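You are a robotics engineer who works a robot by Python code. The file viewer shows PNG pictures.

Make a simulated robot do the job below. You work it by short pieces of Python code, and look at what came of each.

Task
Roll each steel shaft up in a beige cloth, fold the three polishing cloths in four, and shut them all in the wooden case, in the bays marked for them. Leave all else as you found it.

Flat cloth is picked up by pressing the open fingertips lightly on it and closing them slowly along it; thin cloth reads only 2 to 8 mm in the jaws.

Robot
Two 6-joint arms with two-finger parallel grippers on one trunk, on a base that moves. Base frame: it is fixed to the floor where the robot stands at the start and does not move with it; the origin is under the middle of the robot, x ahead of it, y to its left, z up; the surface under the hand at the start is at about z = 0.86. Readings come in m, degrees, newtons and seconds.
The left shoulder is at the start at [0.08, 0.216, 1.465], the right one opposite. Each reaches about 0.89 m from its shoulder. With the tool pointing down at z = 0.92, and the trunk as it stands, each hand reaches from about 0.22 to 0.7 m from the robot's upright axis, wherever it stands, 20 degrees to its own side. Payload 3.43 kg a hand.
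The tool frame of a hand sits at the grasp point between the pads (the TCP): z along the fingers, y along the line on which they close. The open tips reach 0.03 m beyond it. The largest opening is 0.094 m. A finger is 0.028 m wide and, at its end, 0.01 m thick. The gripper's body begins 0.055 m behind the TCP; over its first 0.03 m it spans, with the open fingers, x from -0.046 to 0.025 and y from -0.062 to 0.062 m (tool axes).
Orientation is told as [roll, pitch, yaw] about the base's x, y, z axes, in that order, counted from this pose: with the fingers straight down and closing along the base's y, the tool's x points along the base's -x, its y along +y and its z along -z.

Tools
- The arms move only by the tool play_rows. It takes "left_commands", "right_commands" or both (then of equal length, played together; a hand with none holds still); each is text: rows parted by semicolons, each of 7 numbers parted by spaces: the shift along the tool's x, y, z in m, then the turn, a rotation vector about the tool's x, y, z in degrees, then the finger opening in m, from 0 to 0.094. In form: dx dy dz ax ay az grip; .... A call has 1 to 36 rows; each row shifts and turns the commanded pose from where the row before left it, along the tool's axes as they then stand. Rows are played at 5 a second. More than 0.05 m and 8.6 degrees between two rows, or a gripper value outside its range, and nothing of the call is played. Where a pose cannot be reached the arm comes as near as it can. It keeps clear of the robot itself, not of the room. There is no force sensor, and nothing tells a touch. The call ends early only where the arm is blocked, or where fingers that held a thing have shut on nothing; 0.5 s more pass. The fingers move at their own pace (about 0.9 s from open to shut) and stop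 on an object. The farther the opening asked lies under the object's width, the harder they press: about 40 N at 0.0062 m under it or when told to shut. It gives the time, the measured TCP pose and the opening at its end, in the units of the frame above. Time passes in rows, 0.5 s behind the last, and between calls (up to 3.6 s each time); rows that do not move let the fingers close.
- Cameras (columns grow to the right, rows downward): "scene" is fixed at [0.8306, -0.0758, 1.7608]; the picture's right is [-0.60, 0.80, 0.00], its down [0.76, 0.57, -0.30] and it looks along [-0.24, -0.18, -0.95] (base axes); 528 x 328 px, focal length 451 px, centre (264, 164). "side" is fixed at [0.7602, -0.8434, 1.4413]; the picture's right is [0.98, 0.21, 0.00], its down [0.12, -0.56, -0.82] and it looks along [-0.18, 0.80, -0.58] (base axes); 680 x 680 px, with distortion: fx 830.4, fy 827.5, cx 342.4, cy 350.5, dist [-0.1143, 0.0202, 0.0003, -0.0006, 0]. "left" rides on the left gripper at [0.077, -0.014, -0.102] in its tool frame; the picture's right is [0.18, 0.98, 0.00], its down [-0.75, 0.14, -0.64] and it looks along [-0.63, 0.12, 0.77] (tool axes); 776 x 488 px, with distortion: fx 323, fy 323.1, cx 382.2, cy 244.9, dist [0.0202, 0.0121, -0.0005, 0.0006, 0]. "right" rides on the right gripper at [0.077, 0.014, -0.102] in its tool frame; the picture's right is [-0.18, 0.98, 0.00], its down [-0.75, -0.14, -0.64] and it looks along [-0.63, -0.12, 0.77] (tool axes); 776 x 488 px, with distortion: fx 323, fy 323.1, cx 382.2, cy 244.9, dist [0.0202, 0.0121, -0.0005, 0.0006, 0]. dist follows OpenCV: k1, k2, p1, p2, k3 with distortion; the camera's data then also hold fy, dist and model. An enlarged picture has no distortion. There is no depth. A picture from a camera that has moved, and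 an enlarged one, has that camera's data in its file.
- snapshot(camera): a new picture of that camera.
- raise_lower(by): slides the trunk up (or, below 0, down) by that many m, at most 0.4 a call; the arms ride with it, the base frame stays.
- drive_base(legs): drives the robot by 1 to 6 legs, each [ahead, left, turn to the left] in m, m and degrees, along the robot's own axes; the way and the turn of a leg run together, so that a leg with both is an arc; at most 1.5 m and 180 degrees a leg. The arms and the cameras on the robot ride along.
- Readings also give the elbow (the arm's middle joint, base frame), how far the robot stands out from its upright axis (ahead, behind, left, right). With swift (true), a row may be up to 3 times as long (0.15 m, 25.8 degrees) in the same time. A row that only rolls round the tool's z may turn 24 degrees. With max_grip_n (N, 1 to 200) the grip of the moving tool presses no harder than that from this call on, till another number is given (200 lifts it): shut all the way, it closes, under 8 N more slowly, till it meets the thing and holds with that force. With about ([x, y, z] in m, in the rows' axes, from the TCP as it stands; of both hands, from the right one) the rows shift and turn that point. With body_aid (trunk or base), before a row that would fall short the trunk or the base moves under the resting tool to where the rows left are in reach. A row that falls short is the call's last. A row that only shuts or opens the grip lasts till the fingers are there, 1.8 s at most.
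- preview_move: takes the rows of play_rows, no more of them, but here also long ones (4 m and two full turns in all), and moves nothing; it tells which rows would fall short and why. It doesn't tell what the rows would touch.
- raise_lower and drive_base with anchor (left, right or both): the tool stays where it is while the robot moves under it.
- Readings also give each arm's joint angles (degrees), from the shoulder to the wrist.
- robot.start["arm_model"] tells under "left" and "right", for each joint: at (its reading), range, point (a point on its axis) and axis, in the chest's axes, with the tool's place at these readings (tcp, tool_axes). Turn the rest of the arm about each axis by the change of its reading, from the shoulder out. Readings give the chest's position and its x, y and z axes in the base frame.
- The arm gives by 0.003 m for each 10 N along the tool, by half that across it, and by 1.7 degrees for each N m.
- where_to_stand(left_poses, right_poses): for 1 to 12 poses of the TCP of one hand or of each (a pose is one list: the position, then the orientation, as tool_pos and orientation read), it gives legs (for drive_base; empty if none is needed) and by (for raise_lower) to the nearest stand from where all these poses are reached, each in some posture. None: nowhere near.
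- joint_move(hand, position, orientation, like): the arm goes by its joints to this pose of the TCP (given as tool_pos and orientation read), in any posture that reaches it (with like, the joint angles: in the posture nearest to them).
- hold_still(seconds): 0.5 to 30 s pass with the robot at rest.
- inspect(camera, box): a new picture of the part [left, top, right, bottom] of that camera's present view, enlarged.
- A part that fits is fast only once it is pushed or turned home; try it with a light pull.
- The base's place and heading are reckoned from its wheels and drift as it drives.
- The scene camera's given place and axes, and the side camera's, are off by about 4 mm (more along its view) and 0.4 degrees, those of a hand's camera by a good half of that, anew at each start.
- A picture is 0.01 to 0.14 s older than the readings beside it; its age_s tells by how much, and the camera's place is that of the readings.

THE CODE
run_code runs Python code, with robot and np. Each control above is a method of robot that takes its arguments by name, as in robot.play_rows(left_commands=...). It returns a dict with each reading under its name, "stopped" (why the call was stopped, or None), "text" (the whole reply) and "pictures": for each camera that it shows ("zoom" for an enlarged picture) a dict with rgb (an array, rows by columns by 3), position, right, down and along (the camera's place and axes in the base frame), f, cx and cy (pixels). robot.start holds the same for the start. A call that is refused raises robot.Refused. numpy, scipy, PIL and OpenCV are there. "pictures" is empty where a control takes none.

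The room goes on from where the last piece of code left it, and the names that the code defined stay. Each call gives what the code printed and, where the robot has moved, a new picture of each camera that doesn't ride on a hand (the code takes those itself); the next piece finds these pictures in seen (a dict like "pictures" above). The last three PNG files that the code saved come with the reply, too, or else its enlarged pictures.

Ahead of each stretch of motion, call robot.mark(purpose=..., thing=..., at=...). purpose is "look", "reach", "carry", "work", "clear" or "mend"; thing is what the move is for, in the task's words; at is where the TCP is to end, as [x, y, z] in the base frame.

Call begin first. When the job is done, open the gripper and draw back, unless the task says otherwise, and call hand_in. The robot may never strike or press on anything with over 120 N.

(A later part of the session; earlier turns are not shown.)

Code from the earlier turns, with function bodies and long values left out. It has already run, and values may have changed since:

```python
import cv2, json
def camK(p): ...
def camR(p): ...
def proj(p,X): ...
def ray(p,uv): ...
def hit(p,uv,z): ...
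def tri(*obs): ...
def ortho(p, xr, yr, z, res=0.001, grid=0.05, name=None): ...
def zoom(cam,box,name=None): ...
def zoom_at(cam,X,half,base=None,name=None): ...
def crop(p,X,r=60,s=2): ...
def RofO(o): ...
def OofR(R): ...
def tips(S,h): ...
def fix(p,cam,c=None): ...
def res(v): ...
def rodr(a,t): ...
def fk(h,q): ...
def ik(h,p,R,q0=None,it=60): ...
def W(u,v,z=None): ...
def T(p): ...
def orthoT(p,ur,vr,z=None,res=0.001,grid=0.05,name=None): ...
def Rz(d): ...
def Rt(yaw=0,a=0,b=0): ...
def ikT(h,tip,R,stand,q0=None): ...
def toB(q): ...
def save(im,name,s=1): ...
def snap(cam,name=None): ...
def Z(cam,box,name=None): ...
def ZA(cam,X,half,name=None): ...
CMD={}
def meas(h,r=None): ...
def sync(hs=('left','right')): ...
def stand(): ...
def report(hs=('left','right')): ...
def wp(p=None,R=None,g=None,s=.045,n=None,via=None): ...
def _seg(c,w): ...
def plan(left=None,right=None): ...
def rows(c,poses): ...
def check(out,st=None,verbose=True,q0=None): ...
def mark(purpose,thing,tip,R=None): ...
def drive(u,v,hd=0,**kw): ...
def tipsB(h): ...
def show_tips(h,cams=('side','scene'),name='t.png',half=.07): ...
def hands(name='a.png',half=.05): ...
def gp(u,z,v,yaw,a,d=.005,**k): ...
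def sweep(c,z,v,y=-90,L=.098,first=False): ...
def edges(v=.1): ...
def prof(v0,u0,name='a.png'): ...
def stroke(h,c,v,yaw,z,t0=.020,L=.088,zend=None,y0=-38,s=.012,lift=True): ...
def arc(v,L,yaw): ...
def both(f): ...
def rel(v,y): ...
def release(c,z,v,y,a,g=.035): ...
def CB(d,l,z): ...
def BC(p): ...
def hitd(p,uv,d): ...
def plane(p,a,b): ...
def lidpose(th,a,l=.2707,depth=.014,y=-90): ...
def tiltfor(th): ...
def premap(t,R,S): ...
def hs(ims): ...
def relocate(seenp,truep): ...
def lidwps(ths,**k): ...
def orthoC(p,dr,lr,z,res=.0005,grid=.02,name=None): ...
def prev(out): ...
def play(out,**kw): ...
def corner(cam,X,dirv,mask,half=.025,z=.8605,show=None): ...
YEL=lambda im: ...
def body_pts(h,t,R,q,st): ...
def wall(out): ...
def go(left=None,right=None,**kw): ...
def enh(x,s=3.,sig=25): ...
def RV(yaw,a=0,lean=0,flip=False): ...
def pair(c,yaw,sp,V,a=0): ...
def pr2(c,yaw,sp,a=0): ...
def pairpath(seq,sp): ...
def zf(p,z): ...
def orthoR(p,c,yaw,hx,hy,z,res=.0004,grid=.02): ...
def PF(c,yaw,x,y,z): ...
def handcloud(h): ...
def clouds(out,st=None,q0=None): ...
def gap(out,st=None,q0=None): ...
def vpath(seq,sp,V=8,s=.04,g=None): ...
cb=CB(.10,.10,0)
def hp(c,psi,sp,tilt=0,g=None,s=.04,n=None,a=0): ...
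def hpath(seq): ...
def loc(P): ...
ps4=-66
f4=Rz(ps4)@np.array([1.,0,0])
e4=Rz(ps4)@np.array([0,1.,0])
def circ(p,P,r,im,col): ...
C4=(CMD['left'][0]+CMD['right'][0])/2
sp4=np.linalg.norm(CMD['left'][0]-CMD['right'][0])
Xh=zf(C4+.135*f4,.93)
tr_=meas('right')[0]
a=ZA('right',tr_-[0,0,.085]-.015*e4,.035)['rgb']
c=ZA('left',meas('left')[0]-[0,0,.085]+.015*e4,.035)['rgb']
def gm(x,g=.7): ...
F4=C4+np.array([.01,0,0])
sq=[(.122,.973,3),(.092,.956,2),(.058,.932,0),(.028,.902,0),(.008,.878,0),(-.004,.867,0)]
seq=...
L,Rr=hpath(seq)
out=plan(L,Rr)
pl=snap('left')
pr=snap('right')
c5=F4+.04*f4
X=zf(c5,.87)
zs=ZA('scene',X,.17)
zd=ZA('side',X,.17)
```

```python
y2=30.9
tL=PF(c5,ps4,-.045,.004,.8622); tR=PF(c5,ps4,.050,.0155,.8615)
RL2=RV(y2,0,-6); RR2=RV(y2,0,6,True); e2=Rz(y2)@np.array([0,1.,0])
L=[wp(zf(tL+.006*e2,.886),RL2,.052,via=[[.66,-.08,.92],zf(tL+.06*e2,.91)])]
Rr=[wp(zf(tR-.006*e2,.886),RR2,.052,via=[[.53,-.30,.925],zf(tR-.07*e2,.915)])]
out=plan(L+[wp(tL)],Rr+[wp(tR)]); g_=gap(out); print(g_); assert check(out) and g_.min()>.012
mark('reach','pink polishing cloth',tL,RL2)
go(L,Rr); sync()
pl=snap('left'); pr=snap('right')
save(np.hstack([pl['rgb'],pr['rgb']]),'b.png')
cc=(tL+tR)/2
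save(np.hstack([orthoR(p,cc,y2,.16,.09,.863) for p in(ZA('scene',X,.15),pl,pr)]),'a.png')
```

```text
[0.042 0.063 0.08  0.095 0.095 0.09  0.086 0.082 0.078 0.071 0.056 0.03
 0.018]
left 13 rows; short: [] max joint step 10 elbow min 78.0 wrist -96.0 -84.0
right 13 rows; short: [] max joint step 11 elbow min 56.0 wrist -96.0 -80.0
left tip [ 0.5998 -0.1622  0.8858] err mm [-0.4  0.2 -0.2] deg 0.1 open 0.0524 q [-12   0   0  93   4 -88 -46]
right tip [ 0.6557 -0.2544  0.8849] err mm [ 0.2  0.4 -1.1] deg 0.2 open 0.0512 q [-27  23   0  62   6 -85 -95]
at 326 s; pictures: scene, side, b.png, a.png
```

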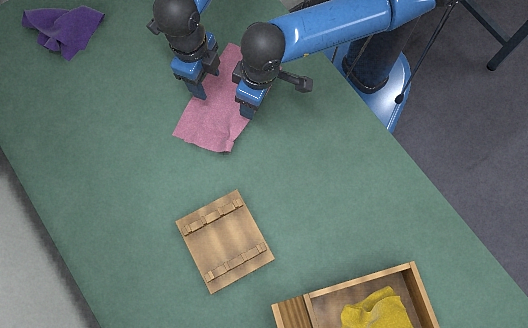

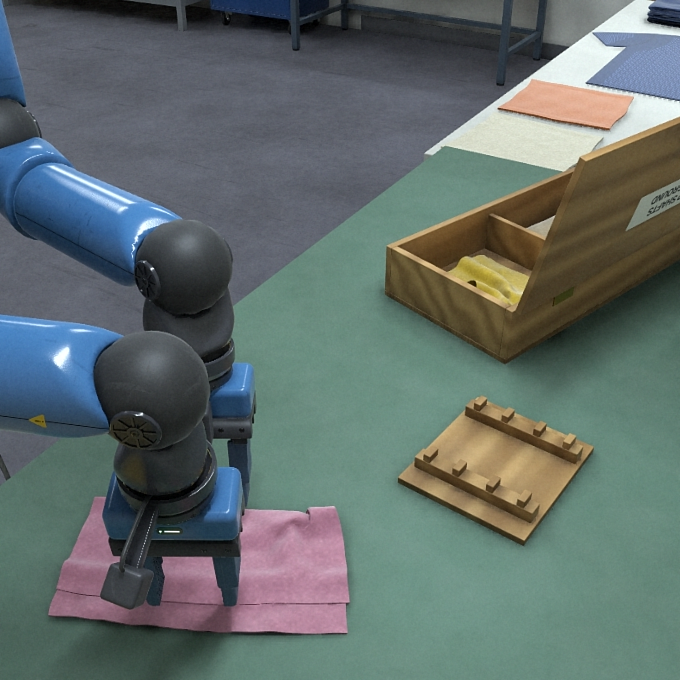

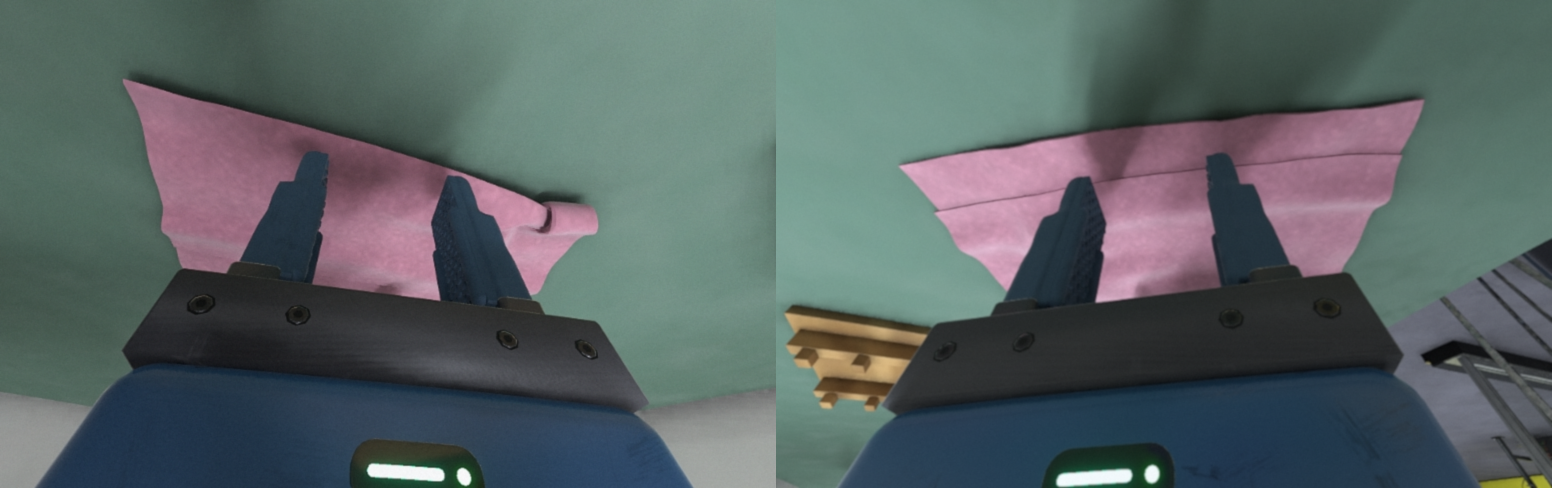

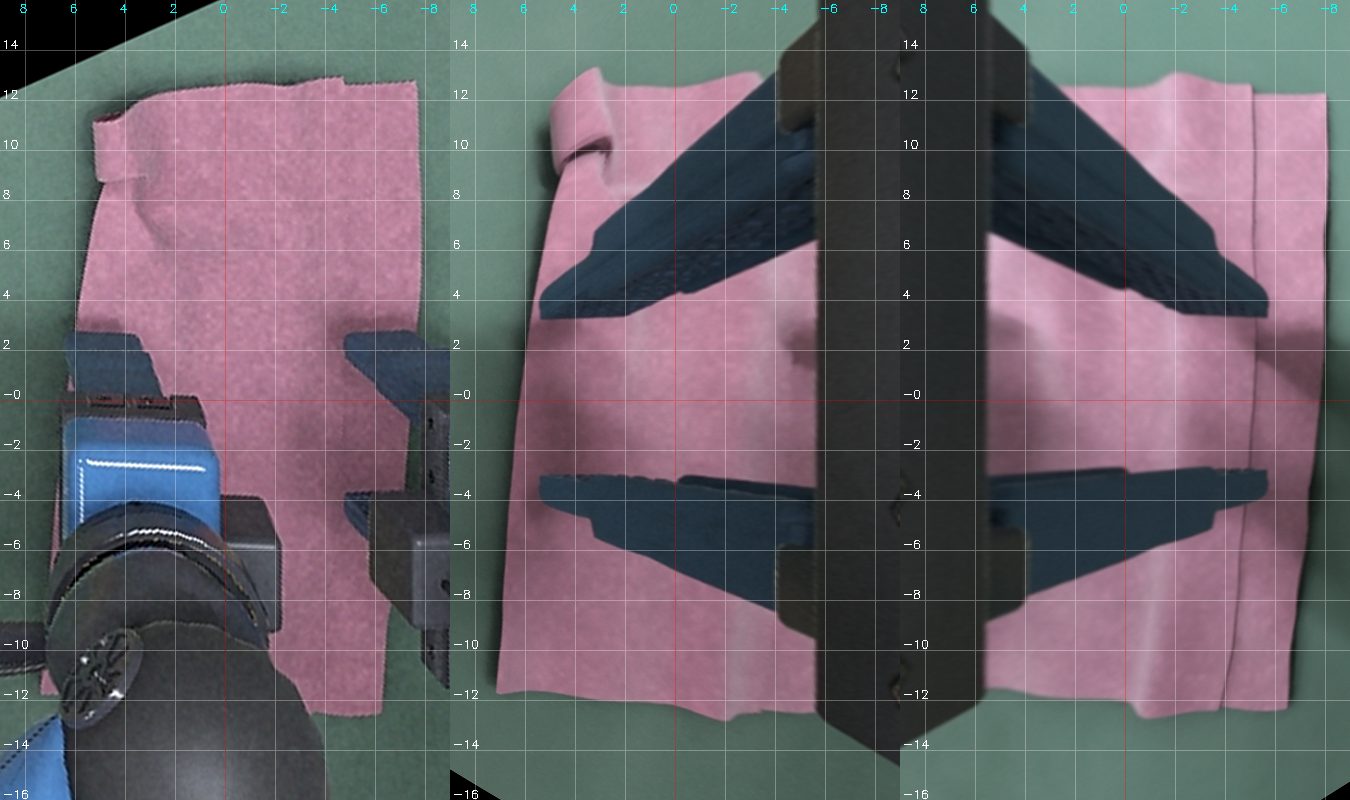

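```python
y3=y2-3.3
tL=PF(cc,y2,.0055,.046,.8622); tR=PF(cc,y2,.0005,-.048,.8613)
RL2=RV(y3,0,-6); RR2=RV(y3,0,6,True)
L=[wp(tL+[0,0,.008],RL2,.052),wp(tL,n=1),wp(g=0.,n=9),wp(n=2)]; Rr=[wp(tR+[0,0,.008],RR2,.052),wp(tR,n=1),wp(g=0.,n=9),wp(n=2)]
print(gap(plan(L,Rr)).min())
go(L,Rr)
pl=snap('left'); pr=snap('right')
save(np.hstack([pl['rgb'],pr['rgb']]),'b.png'); hands('c.png',.04)
cc=(tL+tR)/2
save(np.hstack([orthoR(p,cc,y3,.16,.09,.863) for p in(ZA('scene',X,.15),pl,pr)]),'a.png')
```

```text
0.016
left tip [ 0.609  -0.1669  0.8633] err mm [ 0.1 -0.6  1.1] deg 0.4 open 0.0029 q [-12   2   0  86   5 -84 -50]
right tip [ 0.6525 -0.2498  0.8631] err mm [-0.3 -0.3  1.8] deg 0.5 open 0.0034 q [-28  23   0  57   6 -80 -91]
at 333 s; pictures: scene, side, b.png, c.png, a.png
```

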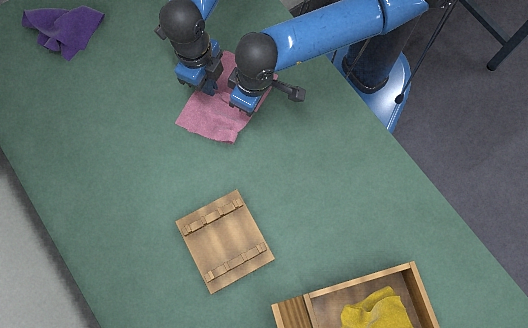

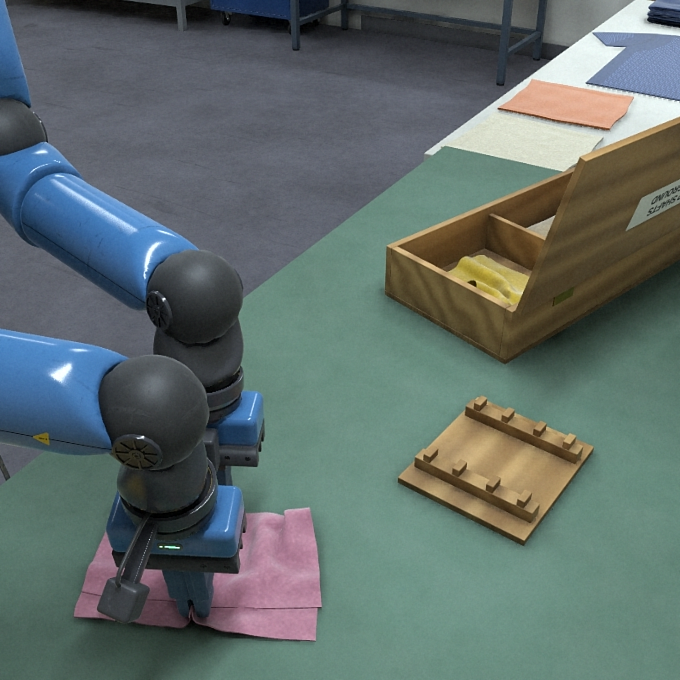

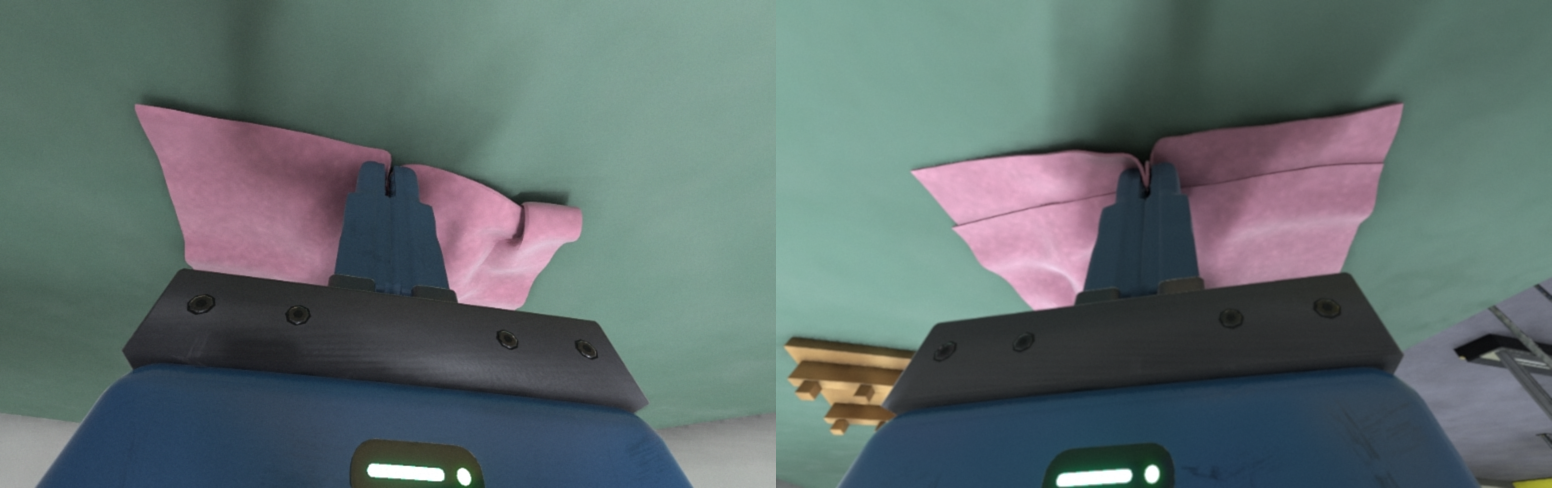

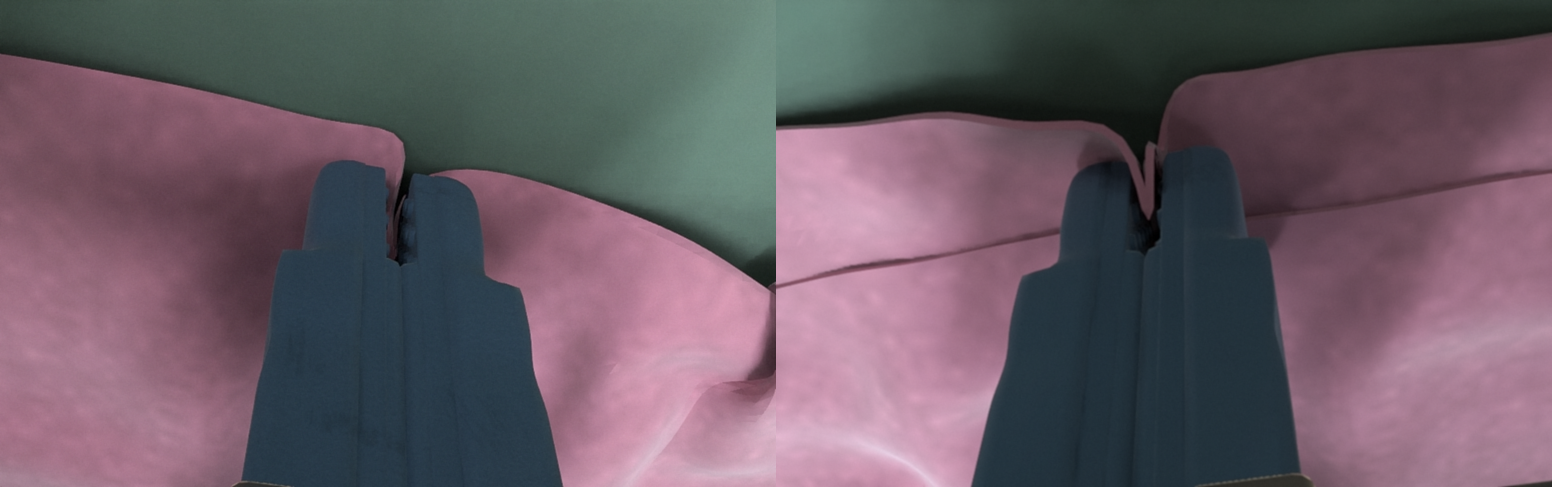

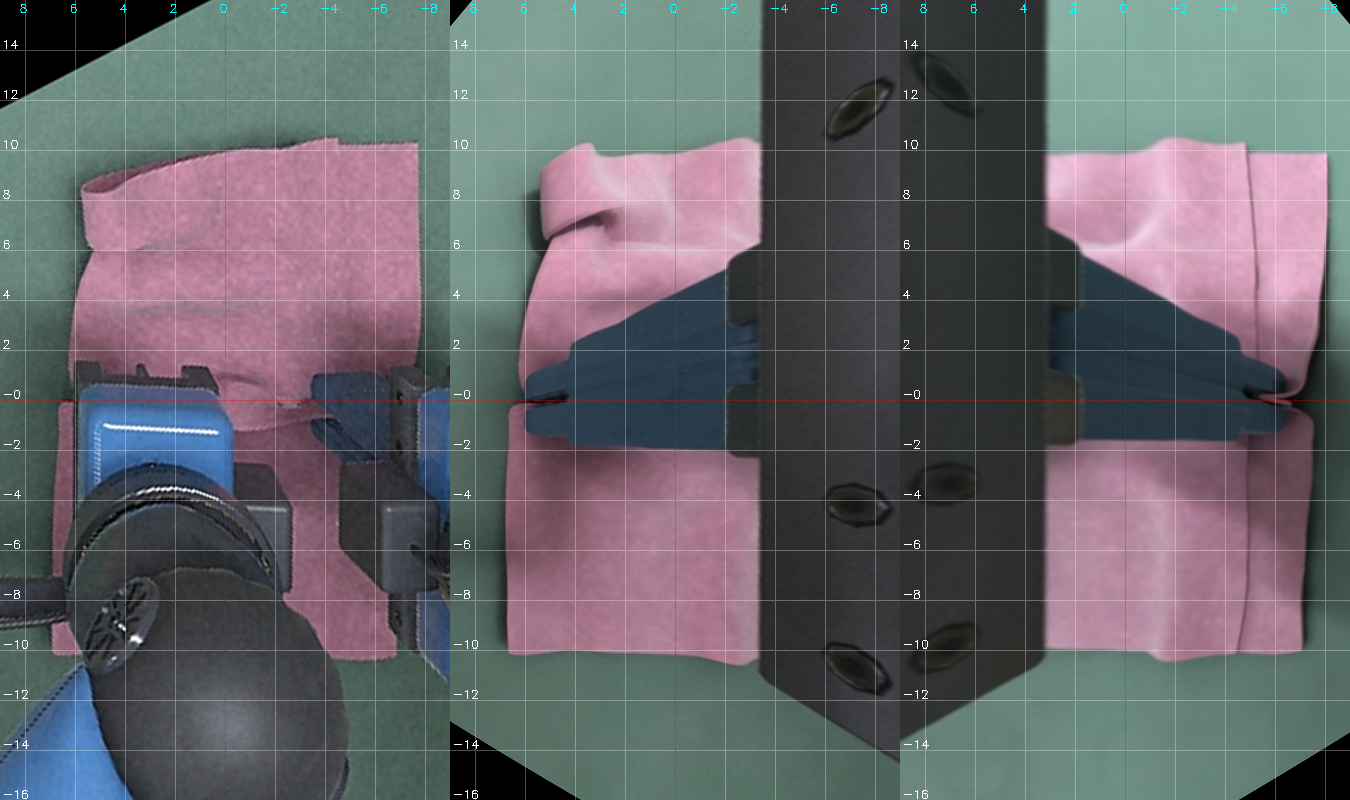

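```python
sp2=float(np.linalg.norm((tL-tR)[:2])); print(sp2)
L,Rr=vpath([(zf(cc,.885),y3,0),(zf(cc,.975),y3,1),([.56,-.19,1.0],8,5),([.478,-.18,1.0],-19,9)],sp2,V=6,s=.035)
out=plan(L,Rr); g_=gap(out); print(g_); assert check(out) and g_.min()>.012
mark('work','pink polishing cloth',L[-1]['p'],L[-1]['R'])
go(L,Rr)
pl=snap('left'); pr=snap('right')
save(np.hstack([pl['rgb'],pr['rgb']]),'b.png')
Xh=[.478,-.18,.95]
save(np.hstack([ZA('side',Xh,.1)['rgb'],cv2.resize(ZA('scene',Xh,.1)['rgb'],(1094,680))]),'a.png')
```

```text
0.09413288479590967
[0.016 0.016 0.016 0.016 0.015 0.015 0.016 0.014 0.014 0.014 0.016]
left 11 rows; short: [] max joint step 7 elbow min 90.0 wrist -107.0 -88.0
right 11 rows; short: [] max joint step 11 elbow min 63.0 wrist -105.0 -85.0
left tip [ 0.4928 -0.136   0.9999] err mm [-0.6 -0.5 -0.1] deg 0.2 open 0.0028 q [  -9  -18    0  130    7 -103  -98]
right tip [ 0.4613 -0.2255  1.    ] err mm [-1.3 -1.  -0. ] deg 0.4 open 0.0031 q [ -55   -4    0  118   -7 -104  -20]
at 338 s; pictures: scene, side, b.png, a.png
```

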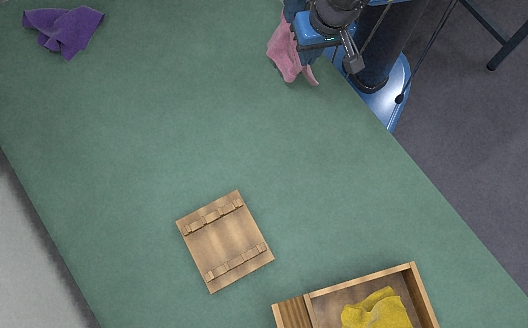

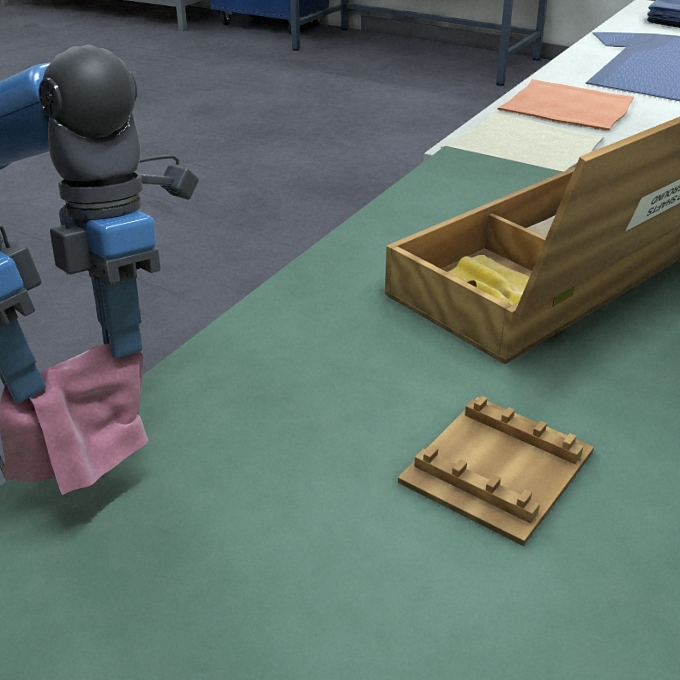

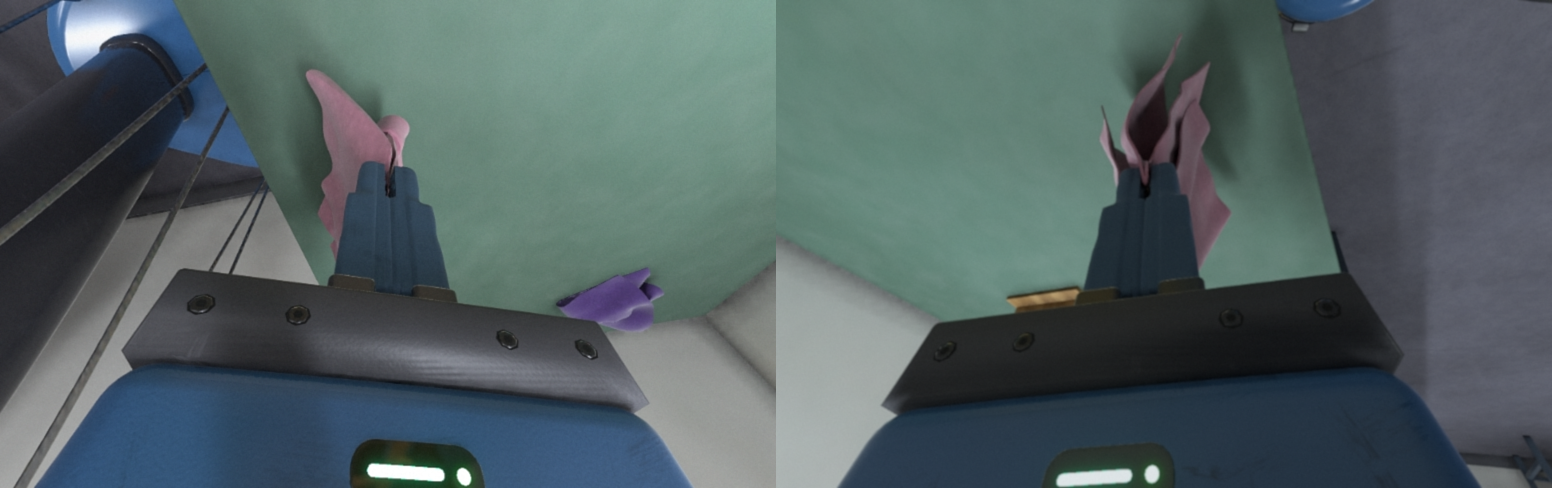

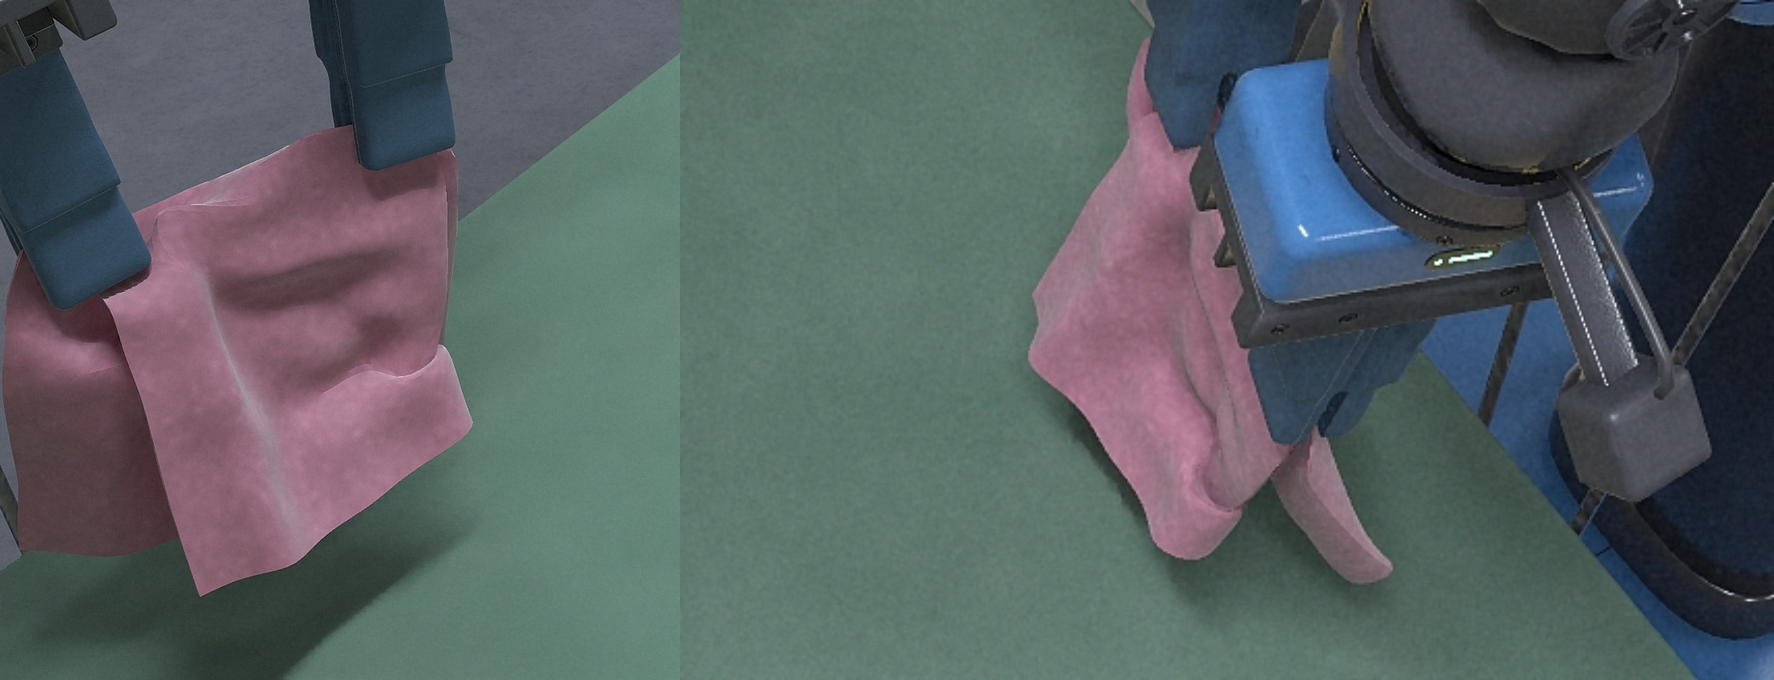

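```python
mark('carry','pink polishing cloth',CB(.135,.148,.89))
drive(.16,.30,0)
pl=snap('left'); pr=snap('right')
save(np.hstack([pl['rgb'],pr['rgb']]),'b.png')
save(np.hstack([orthoR(p,cb,-19,.14,.14,.9335,res=.0004,grid=.02) for p in(pl,pr)]),'a.png')
print(BC(meas('left')[0]),BC(meas('right')[0]))
```

```text
stand [0.1635 0.3113 0.0044 1.5045] None [0.38, 0.41, 0.37, 0.36]
[-0.1041  0.1502  0.9998] [-0.1026  0.0552  0.9997]
at 342 s; pictures: scene, side, b.png, a.png
```

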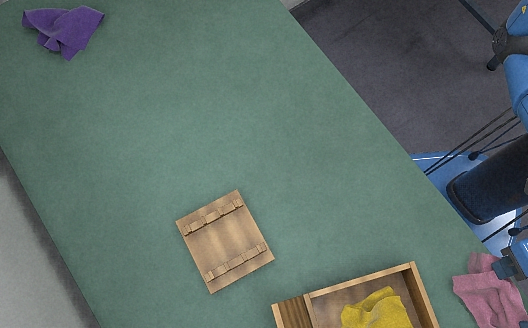

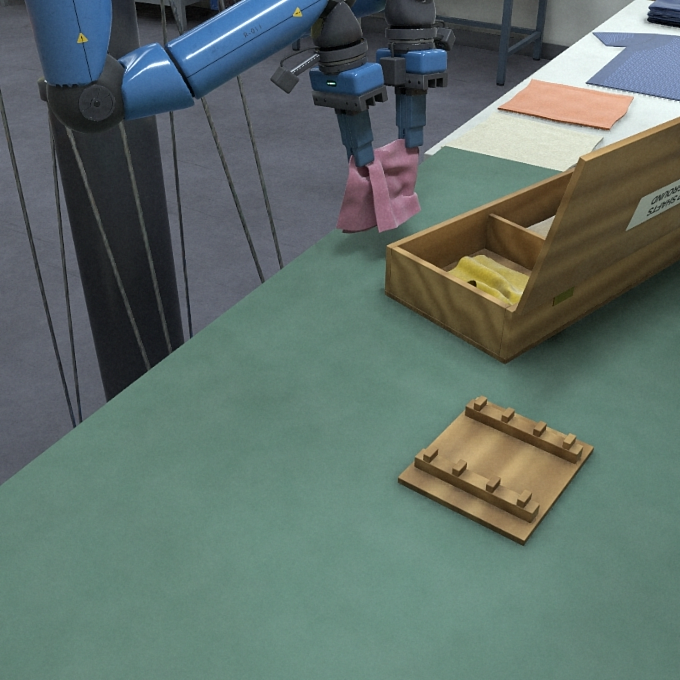

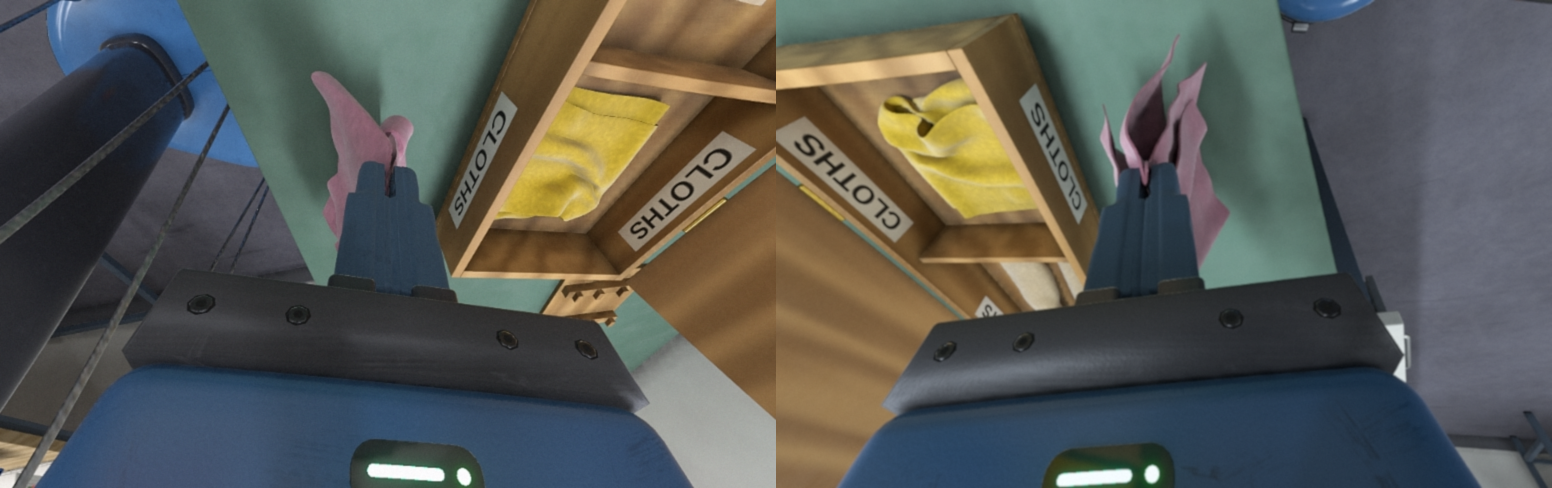

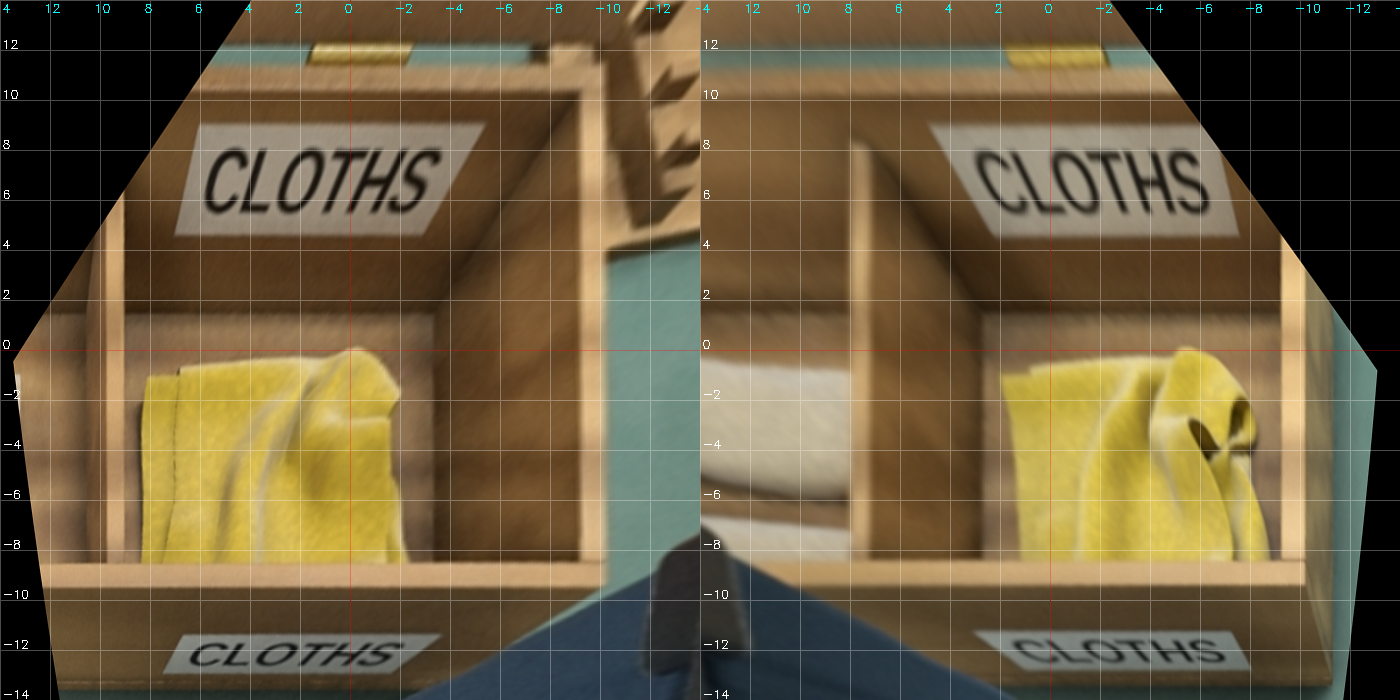

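```python
relocate([CB(.105,.098,0)],[CB(.1,.1,0)])
l_=.107
seq=[(CB(-.035,l_,.988),-19,7),(CB(.005,l_,.973),-19,5),(CB(.042,l_,.952),-19,3),(CB(.078,l_,.930),-19,1),(CB(.112,l_,.916),-19,0),(CB(.133,l_,.904),-19,0),(CB(.139,l_,.889),-19,0)]
L,Rr=vpath(seq,sp2,V=6,s=.046)
out=plan(L,Rr); g_=gap(out); print(g_); assert check(out) and g_.min()>.012
mark('carry','pink polishing cloth',L[-1]['p'],L[-1]['R'])
go(L,Rr)
pl=snap('left'); pr=snap('right')
save(np.hstack([pl['rgb'],pr['rgb']]),'b.png')
X=CB(.1,.1,.88)
save(np.hstack([ZA('side',X,.12)['rgb'],cv2.resize(ZA('scene',X,.12)['rgb'],(1094,680))]),'a.png')
```

```text
turn 0.0 shift [ 0.0041 -0.0035] resid mm [[0.0, 0.0]]
[0.017 0.016 0.016 0.016 0.016 0.016 0.016 0.016]
left 8 rows; short: [] max joint step 13 elbow min 54.0 wrist -105.0 -83.0
right 8 rows; short: [] max joint step 10 elbow min 65.0 wrist -103.0 -82.0
left tip [0.7285 0.3794 0.889 ] err mm [-0.4 -1.9  0. ] deg 0.3 open 0.0028 q [-14  28   0  54   6 -83 -95]
right tip [0.6979 0.2906 0.8896] err mm [-0.3 -1.7  0.6] deg 0.3 open 0.0031 q [-21  22   0  65   5 -82 -51]
at 344 s; pictures: scene, side, b.png, a.png
```

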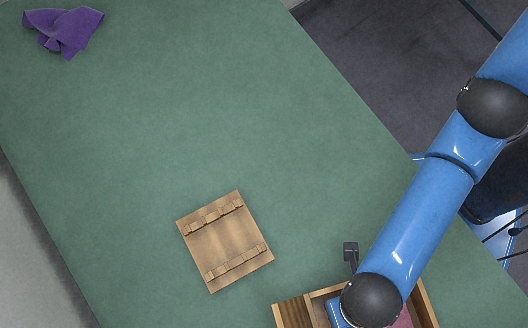

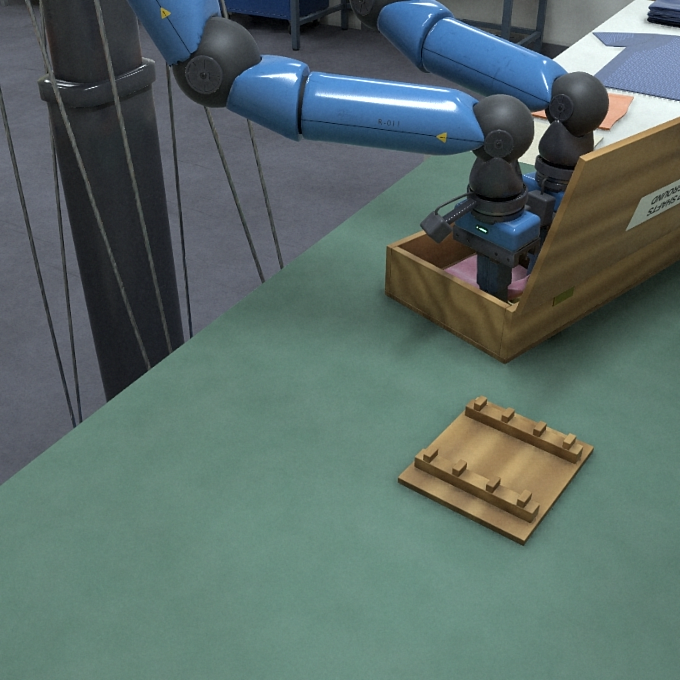

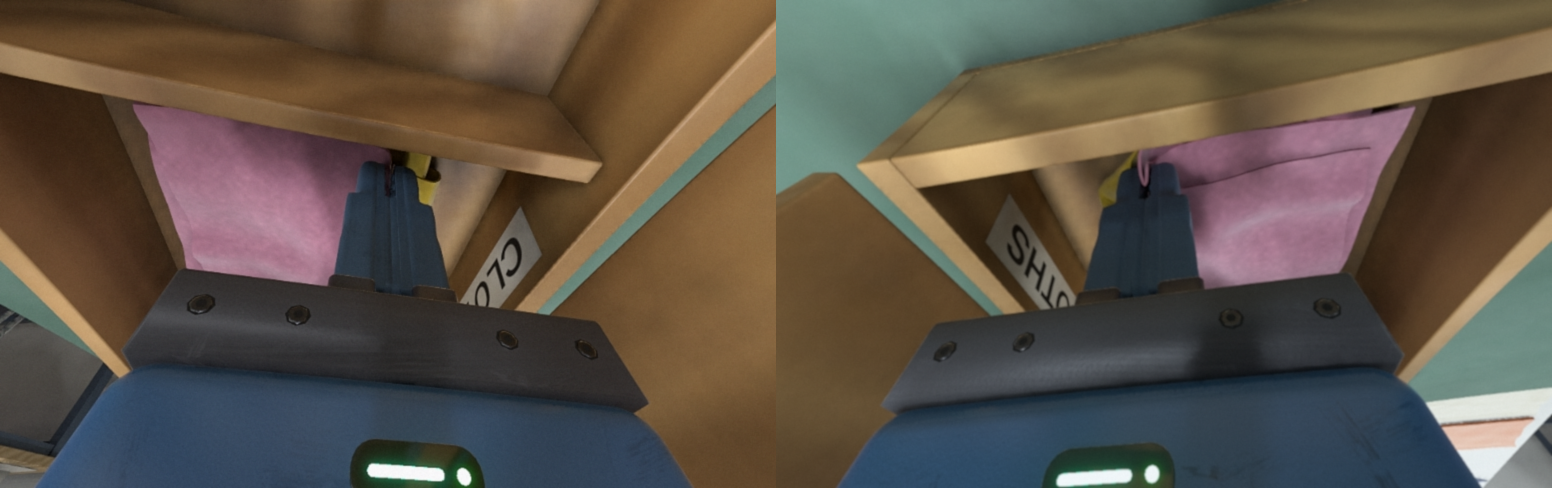

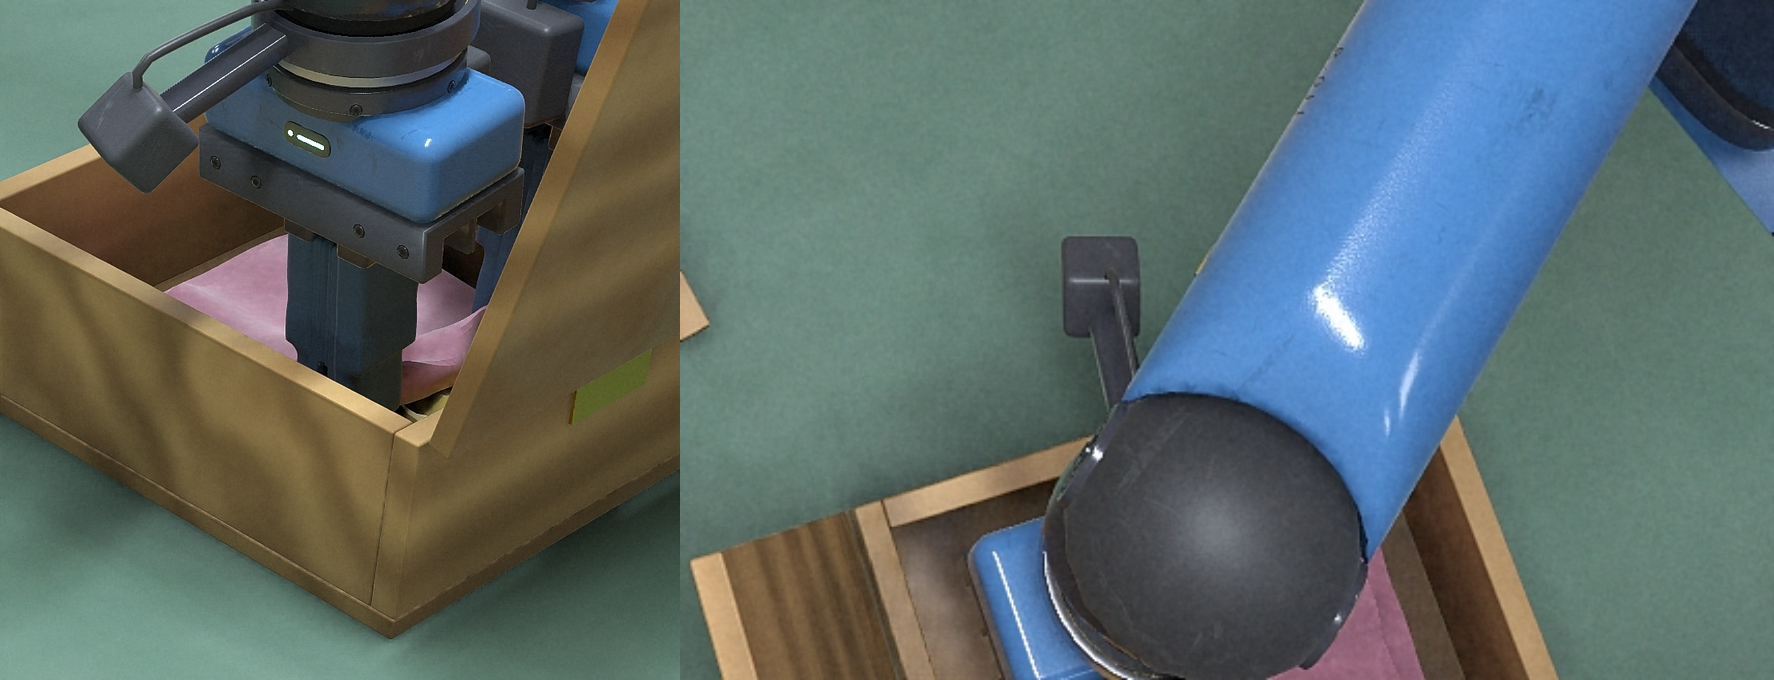

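```python
seq=[(CB(.141,l_,.889),-19,1,.010,1),(CB(.151,l_,.891),-19,5,.034,2),(CB(.157,l_,.900),-19,8,.034,2),(CB(.15,l_,.932),-19,9,.034),(CB(.11,l_,.98),-19,9,.034)]
L,Rr=vpath(seq,sp2,V=6,s=.046)
out=plan(L,Rr); assert check(out)
mark('clear','pink polishing cloth',L[-1]['p'],L[-1]['R'])
go(L,Rr)
X=CB(.1,.1,.885)
zl=ZA('left',X,.1); zr=ZA('right',X,.1); zd=ZA('side',X,.1)
save(np.hstack([zl['rgb'],zr['rgb']]),'a.png'); save(zd['rgb'],'c.png')
save(np.hstack([orthoR(p,cb,-19,.11,.11,.888,res=.0004,grid=.02) for p in(zl,zr)]),'b.png')
```

```text
left 8 rows; short: [] max joint step 10 elbow min 55.0 wrist -97.0 -79.0
right 8 rows; short: [] max joint step 8 elbow min 65.0 wrist -95.0 -79.0
left tip [0.7011 0.3887 0.9802] err mm [-0.4 -2.1  0.2] deg 0.2 open 0.0337 q [-14  15   0  90   7 -97 -95]
right tip [0.6704 0.3006 0.9804] err mm [-0.4 -1.1  0.4] deg 0.2 open 0.0342 q [-26  13   0  93  -2 -95 -46]
at 347 s; pictures: scene, side, a.png, c.png, b.png
```

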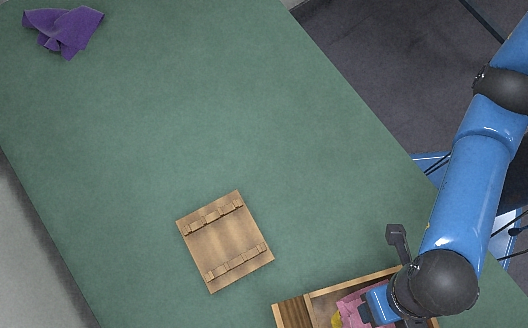

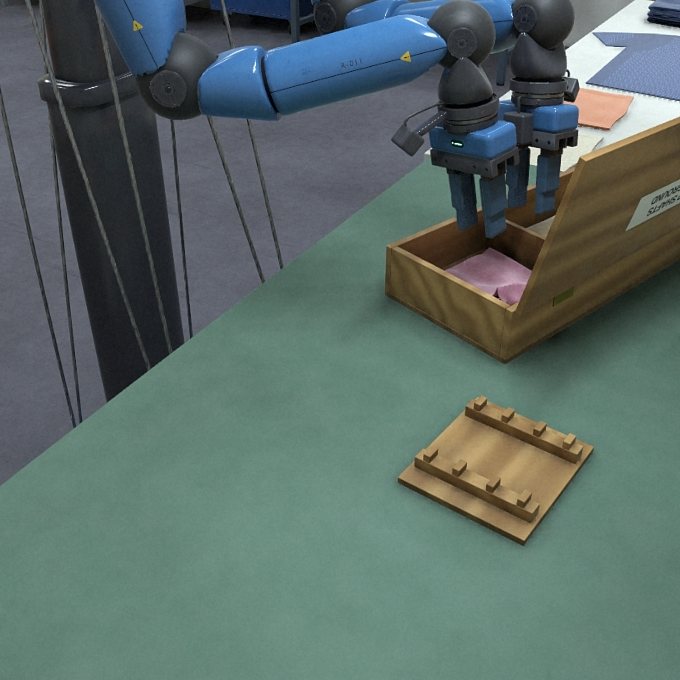

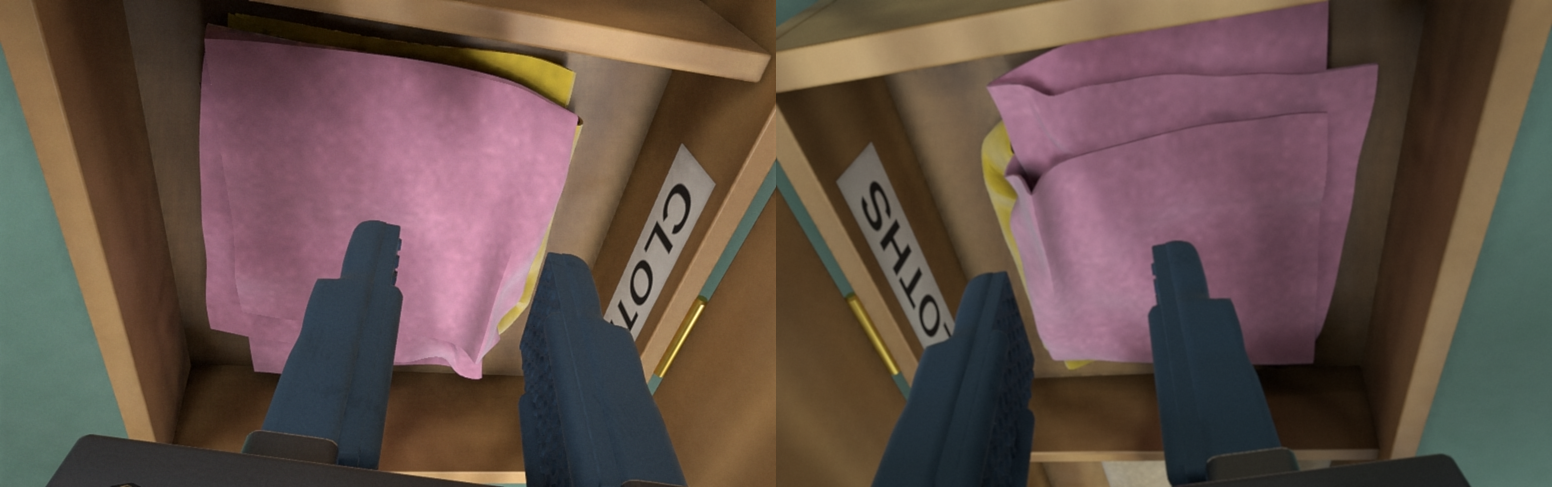

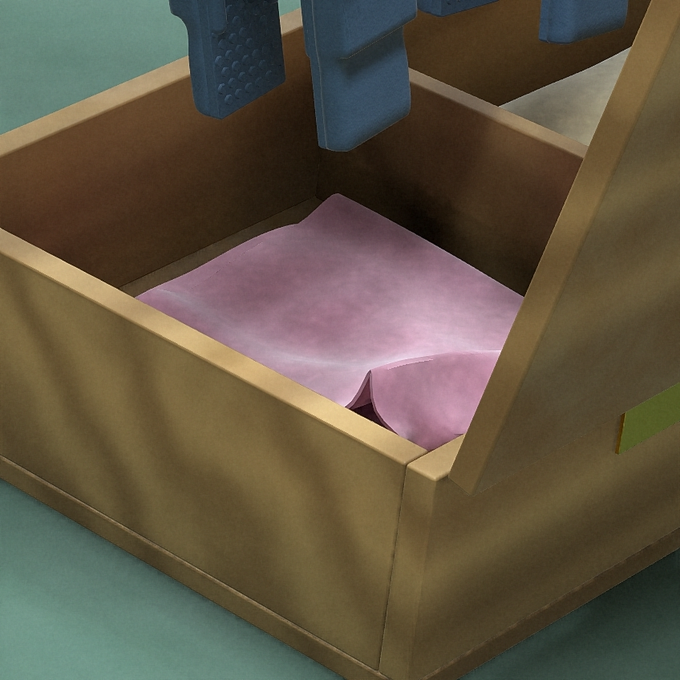

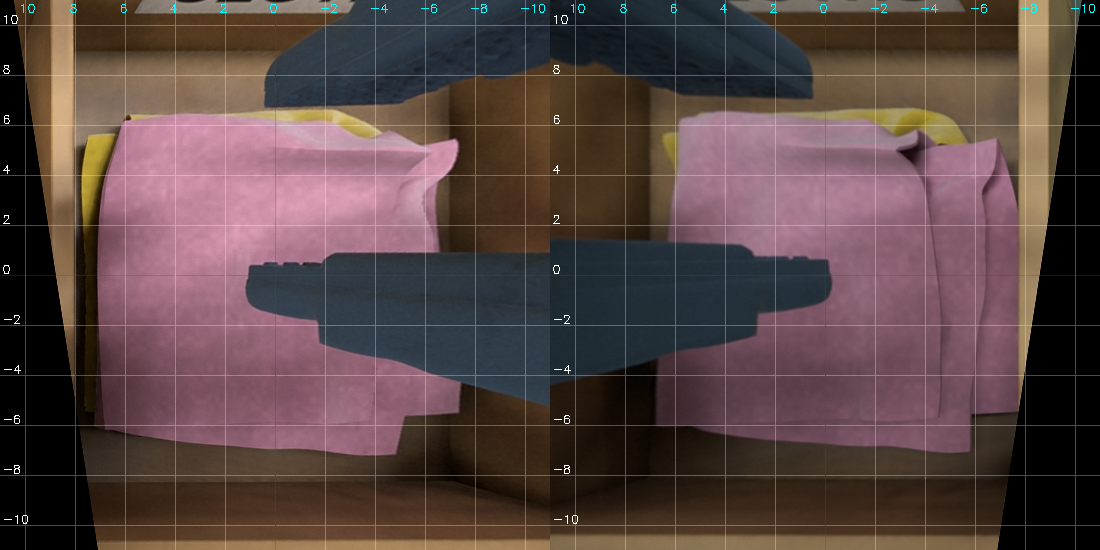

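```python
L=[wp([.55,.46,.985],Rt(-95,8),.04,via=[[.62,.40,.99]])]; Rr=[wp([.61,.20,.975],Rt(88,16),0.0,via=[[.63,.29,.985]],n=4)]
out=plan(L,Rr); print(gap(out)); assert check(out)
mark('reach','purple polishing cloth',[.815,-.525,.864],Rt(90,26))
go(L,Rr)
drive(.16,-.33,0)
pl=snap('left'); pr=snap('right')
save(np.hstack([pl['rgb'],pr['rgb']]),'b.png')
X=[.83,-.575,.87]
zl=ZA('left',X,.08); zr=ZA('right',X,.08); zs=ZA('scene',X,.11)
save(np.hstack([gm(zl['rgb']),gm(zr['rgb'])]),'a.png')
save(np.hstack([gm(orthoR(p,X,0,.11,.11,.861,res=.0004)) for p in(zs,zl,zr)]),'c.png')
```

```text
[0.032 0.065 0.109 0.162]
left 4 rows; short: [] max joint step 10 elbow min 99.0 wrist -103.0 -100.0
right 4 rows; short: [] max joint step 8 elbow min 100.0 wrist -96.0 -92.0
left tip [0.5495 0.4579 0.9857] err mm [-0.5 -2.1  0.7] deg 0.2 open 0.0388 q [ -14  -10    0  120   -2 -103  -82]
right tip [0.6102 0.1984 0.9748] err mm [ 0.2 -1.6 -0.2] deg 0.3 open 0.0 q [-18  -4   0 112  -5 -92 -70]
stand [ 0.1548 -0.3317 -0.8074  1.5045] None [0.48, 0.41, 0.33, 0.35]
at 353 s; pictures: scene, side, b.png, a.png, c.png
```

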